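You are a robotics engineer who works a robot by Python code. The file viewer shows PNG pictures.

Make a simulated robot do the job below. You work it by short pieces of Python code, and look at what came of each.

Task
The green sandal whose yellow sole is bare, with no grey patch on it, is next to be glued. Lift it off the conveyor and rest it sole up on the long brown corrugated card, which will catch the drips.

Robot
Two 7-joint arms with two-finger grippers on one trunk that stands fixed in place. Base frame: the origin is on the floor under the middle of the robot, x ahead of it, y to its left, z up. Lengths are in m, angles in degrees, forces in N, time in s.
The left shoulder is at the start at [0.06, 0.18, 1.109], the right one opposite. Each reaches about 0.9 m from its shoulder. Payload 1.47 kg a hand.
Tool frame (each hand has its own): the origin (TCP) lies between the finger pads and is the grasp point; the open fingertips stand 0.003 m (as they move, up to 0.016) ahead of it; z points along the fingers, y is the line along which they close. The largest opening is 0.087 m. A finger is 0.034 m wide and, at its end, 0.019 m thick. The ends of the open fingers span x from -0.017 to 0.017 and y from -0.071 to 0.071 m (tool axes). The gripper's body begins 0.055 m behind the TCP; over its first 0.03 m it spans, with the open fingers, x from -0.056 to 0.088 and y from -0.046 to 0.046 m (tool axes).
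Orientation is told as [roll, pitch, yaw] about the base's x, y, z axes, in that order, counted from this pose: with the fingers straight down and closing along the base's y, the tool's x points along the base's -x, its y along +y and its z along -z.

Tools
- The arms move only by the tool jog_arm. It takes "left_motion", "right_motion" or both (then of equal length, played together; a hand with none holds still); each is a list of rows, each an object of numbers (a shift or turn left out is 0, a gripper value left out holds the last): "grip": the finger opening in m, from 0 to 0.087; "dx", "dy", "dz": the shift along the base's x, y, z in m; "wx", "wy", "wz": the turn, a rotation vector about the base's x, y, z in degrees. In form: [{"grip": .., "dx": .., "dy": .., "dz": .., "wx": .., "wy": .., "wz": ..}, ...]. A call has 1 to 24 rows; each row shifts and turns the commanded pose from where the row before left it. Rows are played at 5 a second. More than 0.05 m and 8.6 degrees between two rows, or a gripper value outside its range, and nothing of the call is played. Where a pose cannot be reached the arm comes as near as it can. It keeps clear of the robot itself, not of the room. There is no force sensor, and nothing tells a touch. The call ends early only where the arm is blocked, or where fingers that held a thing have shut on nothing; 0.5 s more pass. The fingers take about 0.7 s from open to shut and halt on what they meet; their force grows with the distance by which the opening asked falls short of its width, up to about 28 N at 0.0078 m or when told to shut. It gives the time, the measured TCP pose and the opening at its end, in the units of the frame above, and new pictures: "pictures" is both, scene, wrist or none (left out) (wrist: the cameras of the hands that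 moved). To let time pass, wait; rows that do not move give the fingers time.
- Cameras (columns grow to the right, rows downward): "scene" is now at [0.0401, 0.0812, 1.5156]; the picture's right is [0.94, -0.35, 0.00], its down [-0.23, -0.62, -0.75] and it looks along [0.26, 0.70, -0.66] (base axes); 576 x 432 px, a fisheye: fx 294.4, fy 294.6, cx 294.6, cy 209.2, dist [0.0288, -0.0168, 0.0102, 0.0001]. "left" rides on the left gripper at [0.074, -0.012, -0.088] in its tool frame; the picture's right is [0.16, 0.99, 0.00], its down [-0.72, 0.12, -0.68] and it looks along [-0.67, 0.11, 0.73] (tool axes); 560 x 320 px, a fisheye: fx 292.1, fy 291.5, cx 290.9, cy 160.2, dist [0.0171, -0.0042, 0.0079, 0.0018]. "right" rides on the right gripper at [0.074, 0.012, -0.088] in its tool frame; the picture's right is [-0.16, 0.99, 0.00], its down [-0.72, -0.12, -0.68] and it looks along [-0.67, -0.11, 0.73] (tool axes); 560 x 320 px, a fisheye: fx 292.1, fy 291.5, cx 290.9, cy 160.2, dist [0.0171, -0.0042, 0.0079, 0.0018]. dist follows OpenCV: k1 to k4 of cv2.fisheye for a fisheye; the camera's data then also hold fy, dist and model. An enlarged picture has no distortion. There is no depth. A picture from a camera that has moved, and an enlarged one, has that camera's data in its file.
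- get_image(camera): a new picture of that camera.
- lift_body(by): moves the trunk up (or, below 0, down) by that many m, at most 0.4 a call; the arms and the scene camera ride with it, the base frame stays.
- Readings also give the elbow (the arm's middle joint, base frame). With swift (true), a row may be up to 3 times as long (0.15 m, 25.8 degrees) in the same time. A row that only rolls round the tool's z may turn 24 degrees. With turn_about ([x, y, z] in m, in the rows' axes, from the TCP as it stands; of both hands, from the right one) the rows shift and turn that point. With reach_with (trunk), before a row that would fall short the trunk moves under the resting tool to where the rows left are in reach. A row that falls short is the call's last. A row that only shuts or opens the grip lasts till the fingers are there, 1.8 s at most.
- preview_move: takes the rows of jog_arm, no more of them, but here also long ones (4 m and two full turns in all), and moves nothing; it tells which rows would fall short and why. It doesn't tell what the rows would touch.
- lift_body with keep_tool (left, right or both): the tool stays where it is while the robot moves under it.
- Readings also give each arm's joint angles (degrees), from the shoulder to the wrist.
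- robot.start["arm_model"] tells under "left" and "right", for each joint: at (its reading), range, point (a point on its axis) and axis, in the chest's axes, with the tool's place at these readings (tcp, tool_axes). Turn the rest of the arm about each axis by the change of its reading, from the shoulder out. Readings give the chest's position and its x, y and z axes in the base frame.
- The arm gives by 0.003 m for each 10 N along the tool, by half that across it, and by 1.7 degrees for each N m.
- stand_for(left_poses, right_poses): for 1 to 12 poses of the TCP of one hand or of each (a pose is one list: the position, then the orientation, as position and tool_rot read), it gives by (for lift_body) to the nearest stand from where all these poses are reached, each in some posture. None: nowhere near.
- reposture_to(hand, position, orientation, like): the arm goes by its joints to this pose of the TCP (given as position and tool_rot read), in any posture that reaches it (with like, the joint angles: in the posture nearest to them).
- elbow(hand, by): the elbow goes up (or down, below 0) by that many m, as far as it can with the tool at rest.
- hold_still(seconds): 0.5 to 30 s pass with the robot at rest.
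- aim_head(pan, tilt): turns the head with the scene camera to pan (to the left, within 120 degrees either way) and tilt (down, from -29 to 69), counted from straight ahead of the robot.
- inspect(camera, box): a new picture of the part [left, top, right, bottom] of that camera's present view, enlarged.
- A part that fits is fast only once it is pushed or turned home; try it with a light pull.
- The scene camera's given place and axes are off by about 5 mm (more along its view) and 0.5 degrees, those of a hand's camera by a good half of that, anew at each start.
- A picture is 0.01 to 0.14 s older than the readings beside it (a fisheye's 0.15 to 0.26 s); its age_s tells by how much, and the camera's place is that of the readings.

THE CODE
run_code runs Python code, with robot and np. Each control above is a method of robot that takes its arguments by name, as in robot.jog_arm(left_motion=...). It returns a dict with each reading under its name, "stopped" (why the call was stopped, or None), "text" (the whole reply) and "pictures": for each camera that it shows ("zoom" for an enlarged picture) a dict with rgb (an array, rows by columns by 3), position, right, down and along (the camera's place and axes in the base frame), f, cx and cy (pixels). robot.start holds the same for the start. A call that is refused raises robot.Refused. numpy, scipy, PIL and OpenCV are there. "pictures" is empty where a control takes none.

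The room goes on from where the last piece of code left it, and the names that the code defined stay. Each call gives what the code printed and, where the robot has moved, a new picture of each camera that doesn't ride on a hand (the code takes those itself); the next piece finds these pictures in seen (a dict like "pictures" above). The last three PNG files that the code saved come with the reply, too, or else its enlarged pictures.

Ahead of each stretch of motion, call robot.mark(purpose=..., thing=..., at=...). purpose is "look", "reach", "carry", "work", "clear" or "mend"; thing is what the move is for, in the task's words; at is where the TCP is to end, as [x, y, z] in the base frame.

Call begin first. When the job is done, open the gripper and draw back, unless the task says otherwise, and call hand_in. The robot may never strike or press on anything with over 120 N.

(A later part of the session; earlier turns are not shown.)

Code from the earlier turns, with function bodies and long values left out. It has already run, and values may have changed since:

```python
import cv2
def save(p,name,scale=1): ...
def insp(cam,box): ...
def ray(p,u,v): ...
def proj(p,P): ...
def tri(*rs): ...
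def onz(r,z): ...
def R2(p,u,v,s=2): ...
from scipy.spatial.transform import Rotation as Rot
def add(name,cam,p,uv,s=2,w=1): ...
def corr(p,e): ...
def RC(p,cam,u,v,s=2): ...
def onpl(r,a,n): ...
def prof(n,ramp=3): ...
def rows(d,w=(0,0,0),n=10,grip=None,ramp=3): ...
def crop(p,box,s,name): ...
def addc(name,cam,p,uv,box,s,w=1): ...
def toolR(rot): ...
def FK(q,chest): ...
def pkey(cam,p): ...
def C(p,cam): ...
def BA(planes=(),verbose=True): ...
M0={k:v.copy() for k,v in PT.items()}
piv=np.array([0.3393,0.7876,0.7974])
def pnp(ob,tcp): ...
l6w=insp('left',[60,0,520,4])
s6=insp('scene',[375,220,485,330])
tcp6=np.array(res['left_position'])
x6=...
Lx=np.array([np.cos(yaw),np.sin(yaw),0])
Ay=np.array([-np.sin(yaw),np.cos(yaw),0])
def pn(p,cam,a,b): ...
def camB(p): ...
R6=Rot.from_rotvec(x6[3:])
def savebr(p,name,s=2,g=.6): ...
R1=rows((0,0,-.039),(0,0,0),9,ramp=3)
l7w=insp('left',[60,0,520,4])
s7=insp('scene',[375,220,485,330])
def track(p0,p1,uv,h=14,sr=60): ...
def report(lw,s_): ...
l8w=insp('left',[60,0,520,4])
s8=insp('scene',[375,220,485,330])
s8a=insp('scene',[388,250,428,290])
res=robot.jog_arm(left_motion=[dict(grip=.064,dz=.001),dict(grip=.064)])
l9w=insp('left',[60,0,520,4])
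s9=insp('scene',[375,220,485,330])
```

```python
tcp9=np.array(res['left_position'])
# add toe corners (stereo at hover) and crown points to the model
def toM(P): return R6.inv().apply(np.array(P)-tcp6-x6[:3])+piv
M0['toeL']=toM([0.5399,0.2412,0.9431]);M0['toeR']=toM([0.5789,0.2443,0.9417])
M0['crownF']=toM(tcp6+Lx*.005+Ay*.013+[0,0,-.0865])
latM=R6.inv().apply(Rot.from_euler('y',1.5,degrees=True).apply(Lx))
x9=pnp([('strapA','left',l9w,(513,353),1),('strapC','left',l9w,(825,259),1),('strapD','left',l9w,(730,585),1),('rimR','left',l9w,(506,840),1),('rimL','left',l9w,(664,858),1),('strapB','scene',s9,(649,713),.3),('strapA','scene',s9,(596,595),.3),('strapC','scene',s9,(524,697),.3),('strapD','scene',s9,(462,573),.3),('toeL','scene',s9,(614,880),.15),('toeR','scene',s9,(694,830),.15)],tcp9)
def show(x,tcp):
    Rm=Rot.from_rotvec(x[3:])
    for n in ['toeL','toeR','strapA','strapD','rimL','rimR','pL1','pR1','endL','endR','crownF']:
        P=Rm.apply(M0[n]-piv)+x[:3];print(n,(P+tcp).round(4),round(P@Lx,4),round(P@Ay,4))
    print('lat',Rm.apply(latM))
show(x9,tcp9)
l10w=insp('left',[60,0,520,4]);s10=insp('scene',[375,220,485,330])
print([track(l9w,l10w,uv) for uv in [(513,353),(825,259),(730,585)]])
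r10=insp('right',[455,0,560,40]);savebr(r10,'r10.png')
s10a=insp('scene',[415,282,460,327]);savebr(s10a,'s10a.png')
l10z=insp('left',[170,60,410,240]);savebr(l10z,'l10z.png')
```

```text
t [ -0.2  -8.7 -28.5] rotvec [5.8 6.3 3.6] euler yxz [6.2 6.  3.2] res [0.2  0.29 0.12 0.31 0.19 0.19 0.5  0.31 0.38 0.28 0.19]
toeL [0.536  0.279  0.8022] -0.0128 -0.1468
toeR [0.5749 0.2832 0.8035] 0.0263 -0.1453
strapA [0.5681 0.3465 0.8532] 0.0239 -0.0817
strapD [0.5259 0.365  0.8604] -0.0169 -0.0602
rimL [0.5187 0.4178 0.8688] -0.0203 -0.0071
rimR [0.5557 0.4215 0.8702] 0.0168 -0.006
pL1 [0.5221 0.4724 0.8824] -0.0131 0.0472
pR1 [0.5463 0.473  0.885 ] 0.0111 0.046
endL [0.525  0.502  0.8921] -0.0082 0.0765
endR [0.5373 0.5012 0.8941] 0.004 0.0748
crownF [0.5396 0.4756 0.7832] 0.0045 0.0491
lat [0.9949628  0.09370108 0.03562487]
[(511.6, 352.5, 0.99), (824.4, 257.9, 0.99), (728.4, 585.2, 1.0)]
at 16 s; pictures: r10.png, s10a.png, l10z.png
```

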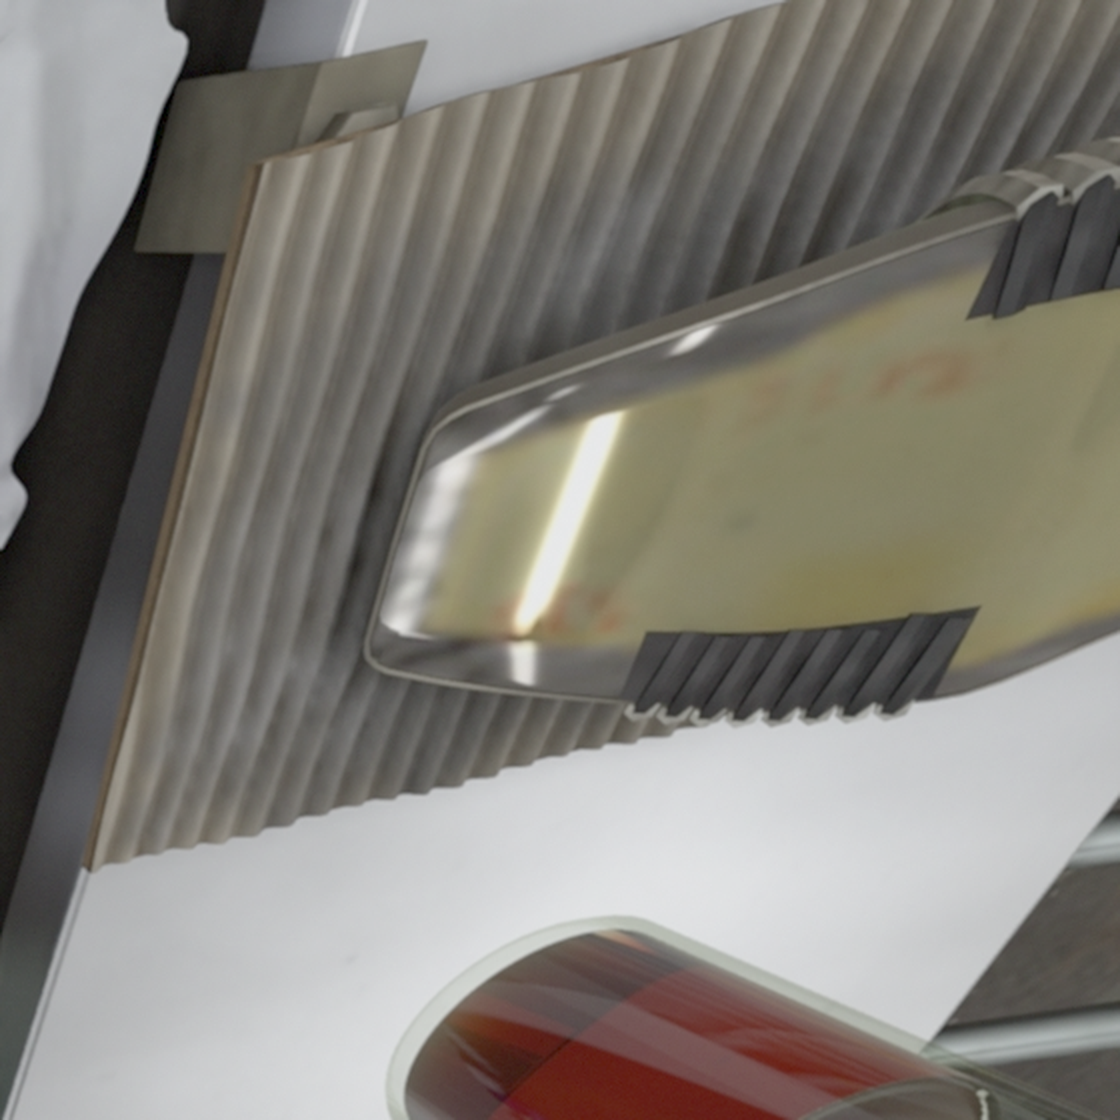

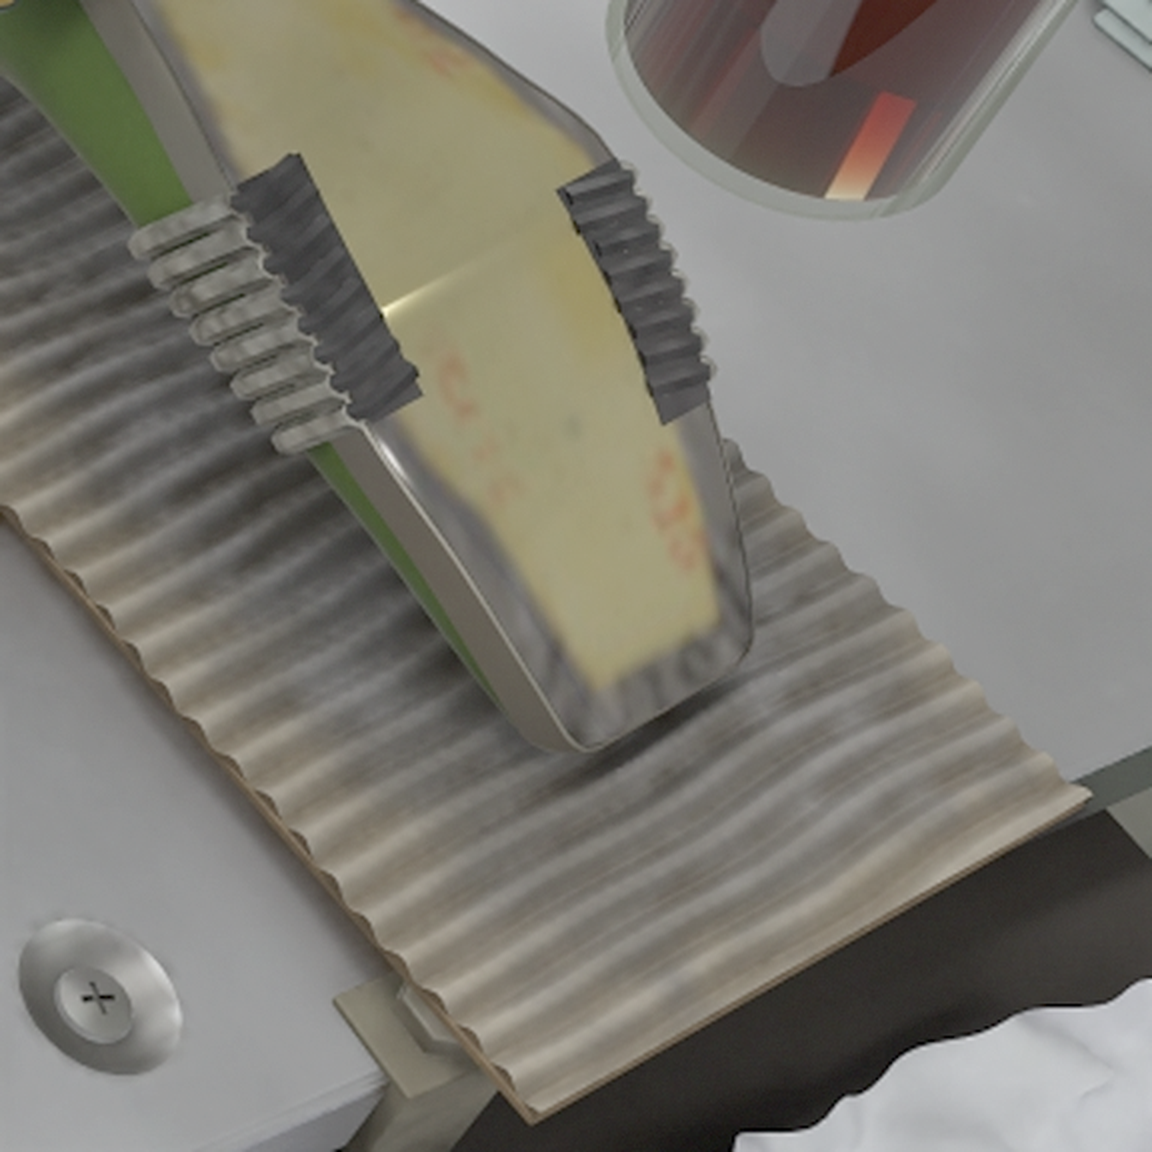

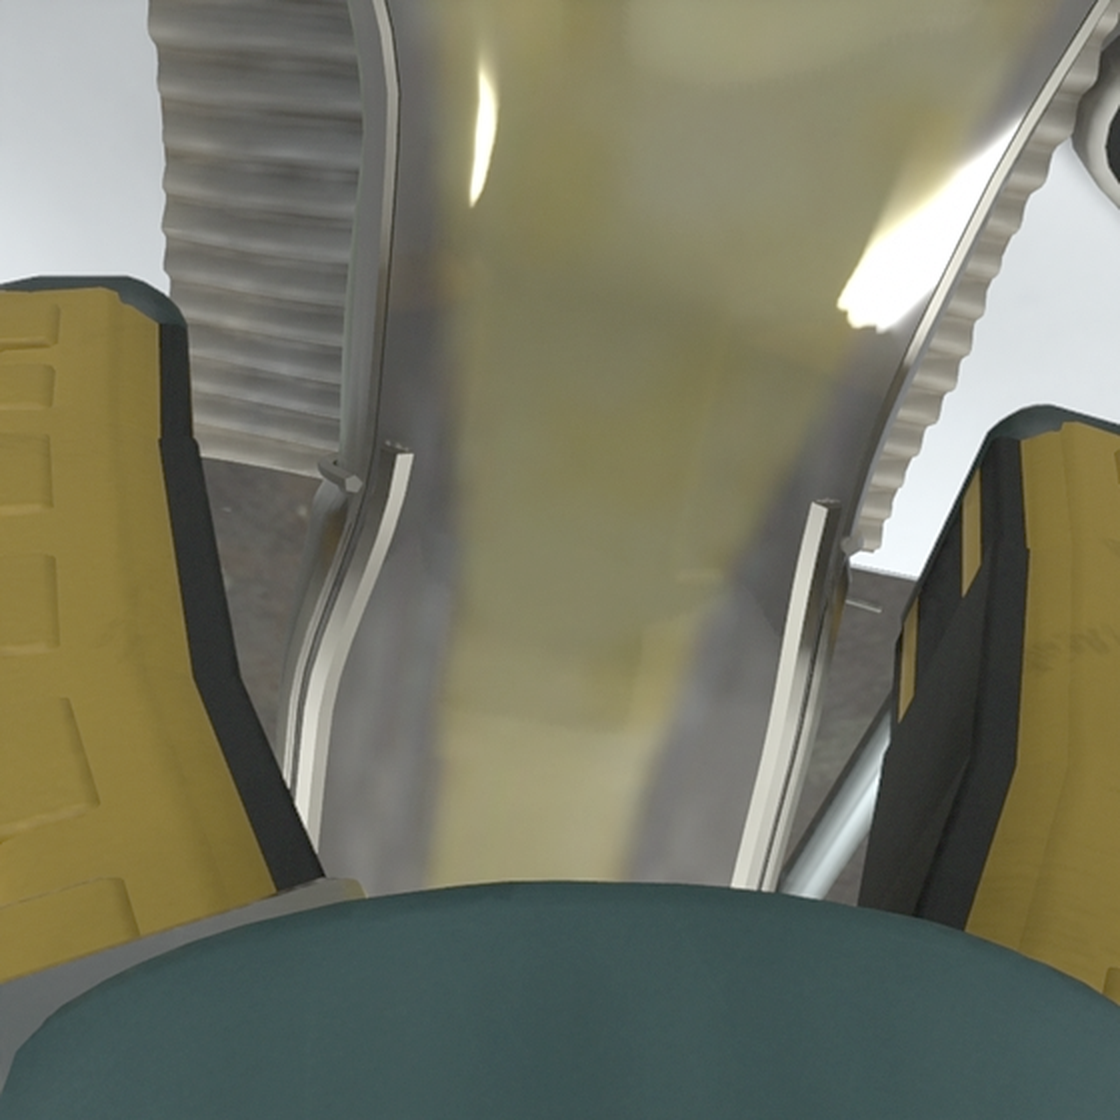

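```python
print('card far edge',[onz(RC(l10z,'left',*uv),.7835) for uv in [(874,550),(205,458),(315,478)]])
robot.mark(purpose='clear',thing='green sandal with the bare yellow sole',at=[0.538,0.426,1.02])
R1=[dict(grip=.087,dz=.003)]+rows((0,0,.145),n=7,grip=.087)
res=robot.jog_arm(left_motion=R1)
print(res['text'])
l11w=insp('left',[60,0,520,4]);save(l11w,'l11w.png',2)
s11=insp('scene',[375,220,485,330]);savebr(s11,'s11.png')
print([track(s10,s11,uv,sr=20) for uv in [(649,713),(596,595),(524,697),(462,573),(614,880)]])
```

```text
card far edge [array([0.4701, 0.4859, 0.7835]), array([0.5928, 0.496 , 0.7835]), array([0.5732, 0.4955, 0.7835])]
time_s: 17.6
left_position: [0.5407, 0.4246, 1.0183]
left_tool_rot: [-1.7, -0.1, 94.4]
left_finger_gap: 0.087
left_joint angles: [3.4, 29.4, -26.5, 91.1, -6.1, 51.7, 71.7]
left_elbow: [0.2686, 0.3077, 1.3836]
right_position: [0.5379, 0.0096, 1.0525]
right_tool_rot: [-0.1, -0.1, 0.0]
right_finger_gap: 0.0868
right_joint angles: [-28.0, 38.2, -4.0, 94.4, -18.7, 57.4, 36.1]
right_elbow: [0.2867, -0.1594, 1.3955]
left joints allow a turn about the tool's z of: [270.0, -150.0]
trunk travel left (down, up): [-0.108, 0.122]
chest position: [0.0307, 0.001, 1.1072]
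chest axes: [[1.0, 0.0, -0.0001], [0.0, 1.0, -0.0001], [0.0001, 0.0001, 1.0]]
head pan, tilt: [69.7, 41.5]
[(648.9, 713.0, 1.0), (595.8, 595.1, 1.0), (523.9, 697.2, 0.99), (461.9, 573.1, 0.99), (614.0, 880.0, 0.99)]
at 18 s; pictures: scene, l11w.png, s11.png
```

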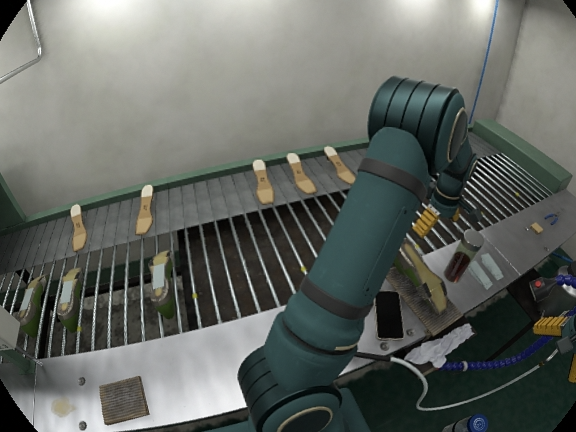

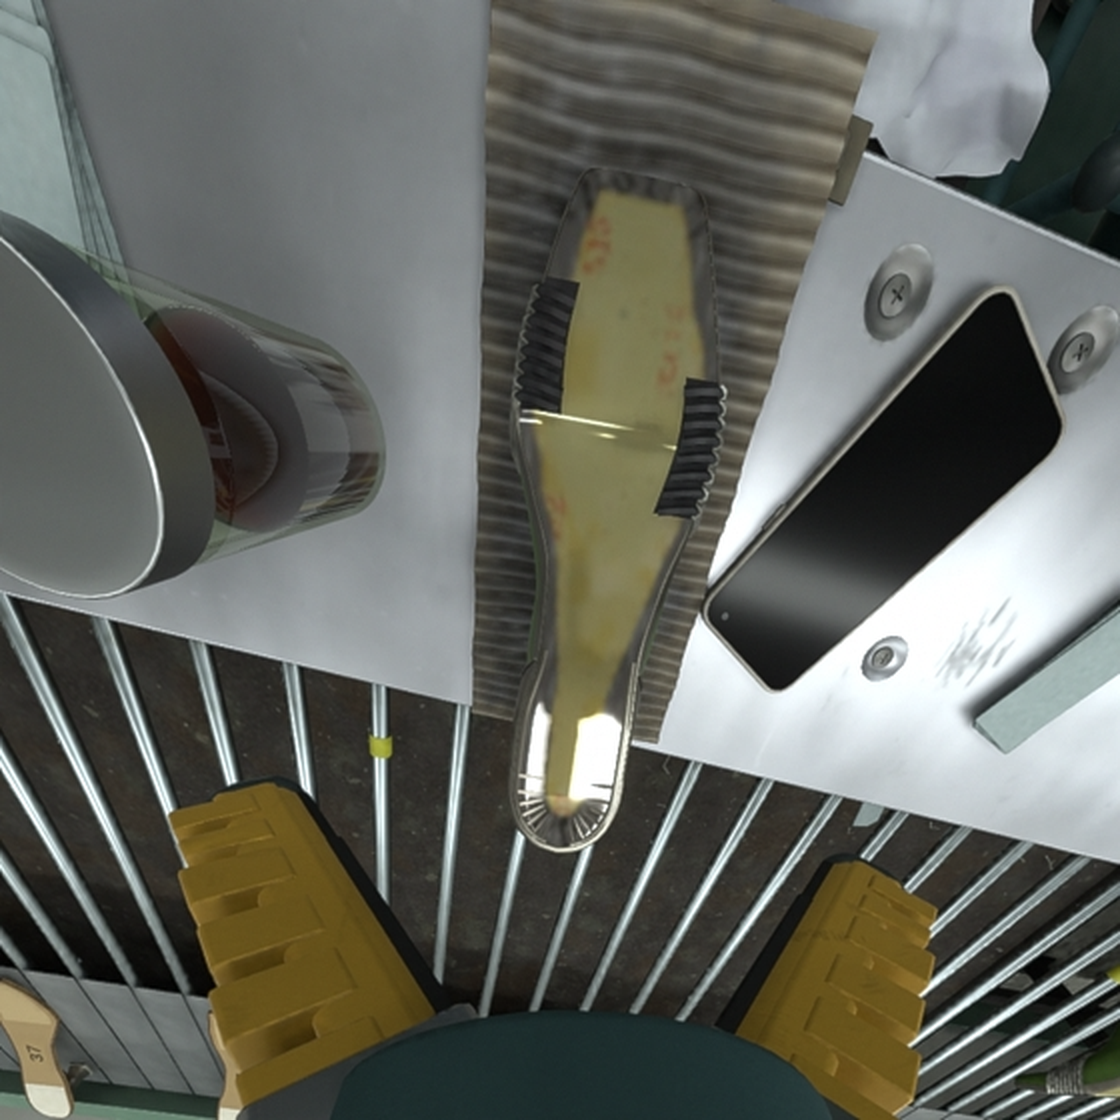

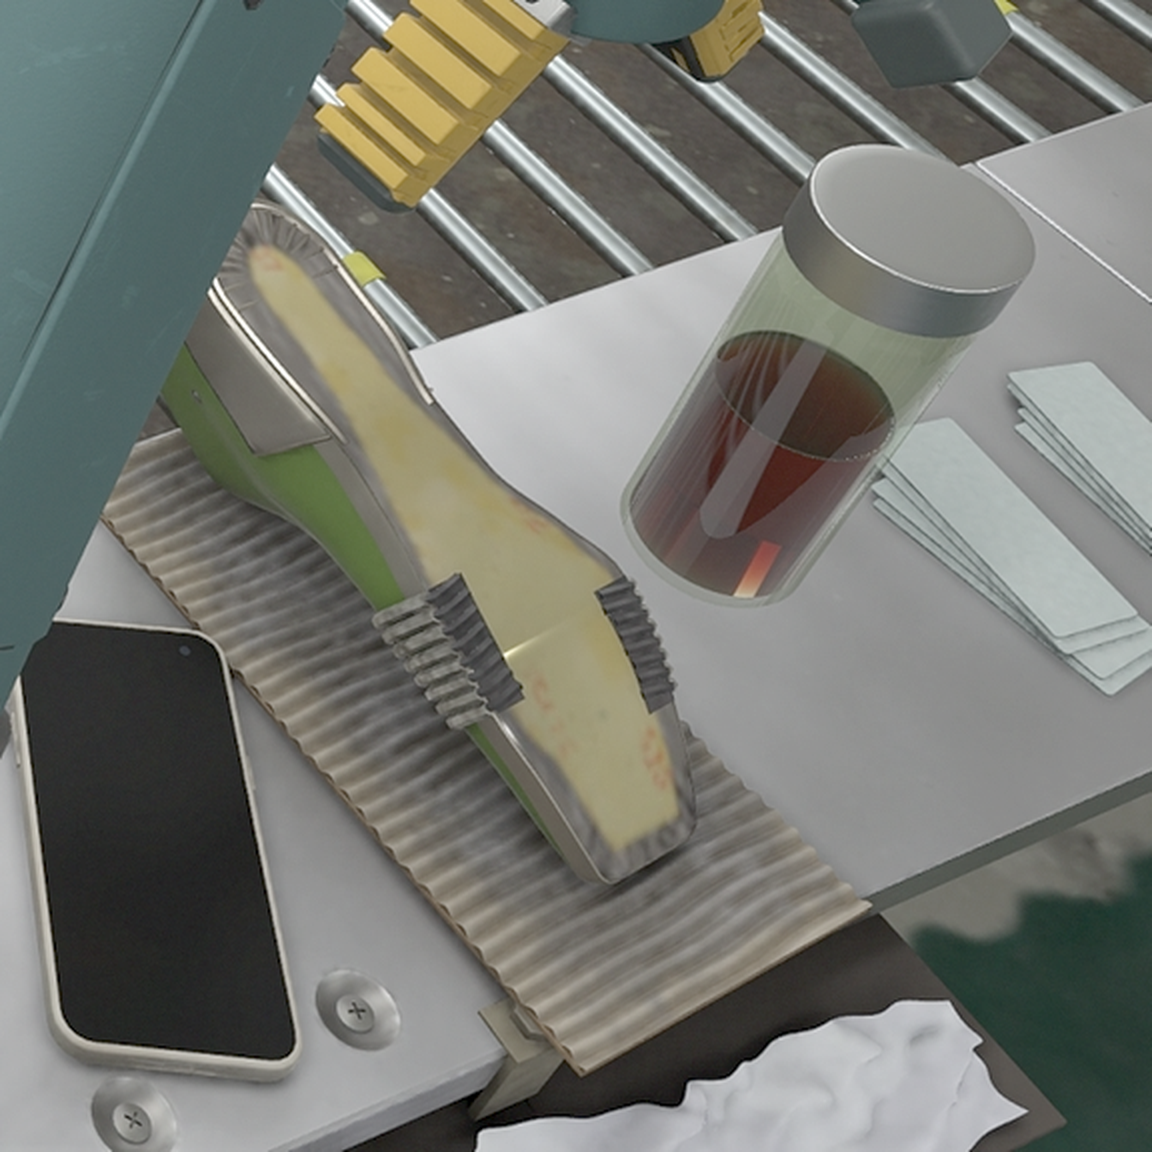

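Request:
hand_in()

```text
Handed in.
```

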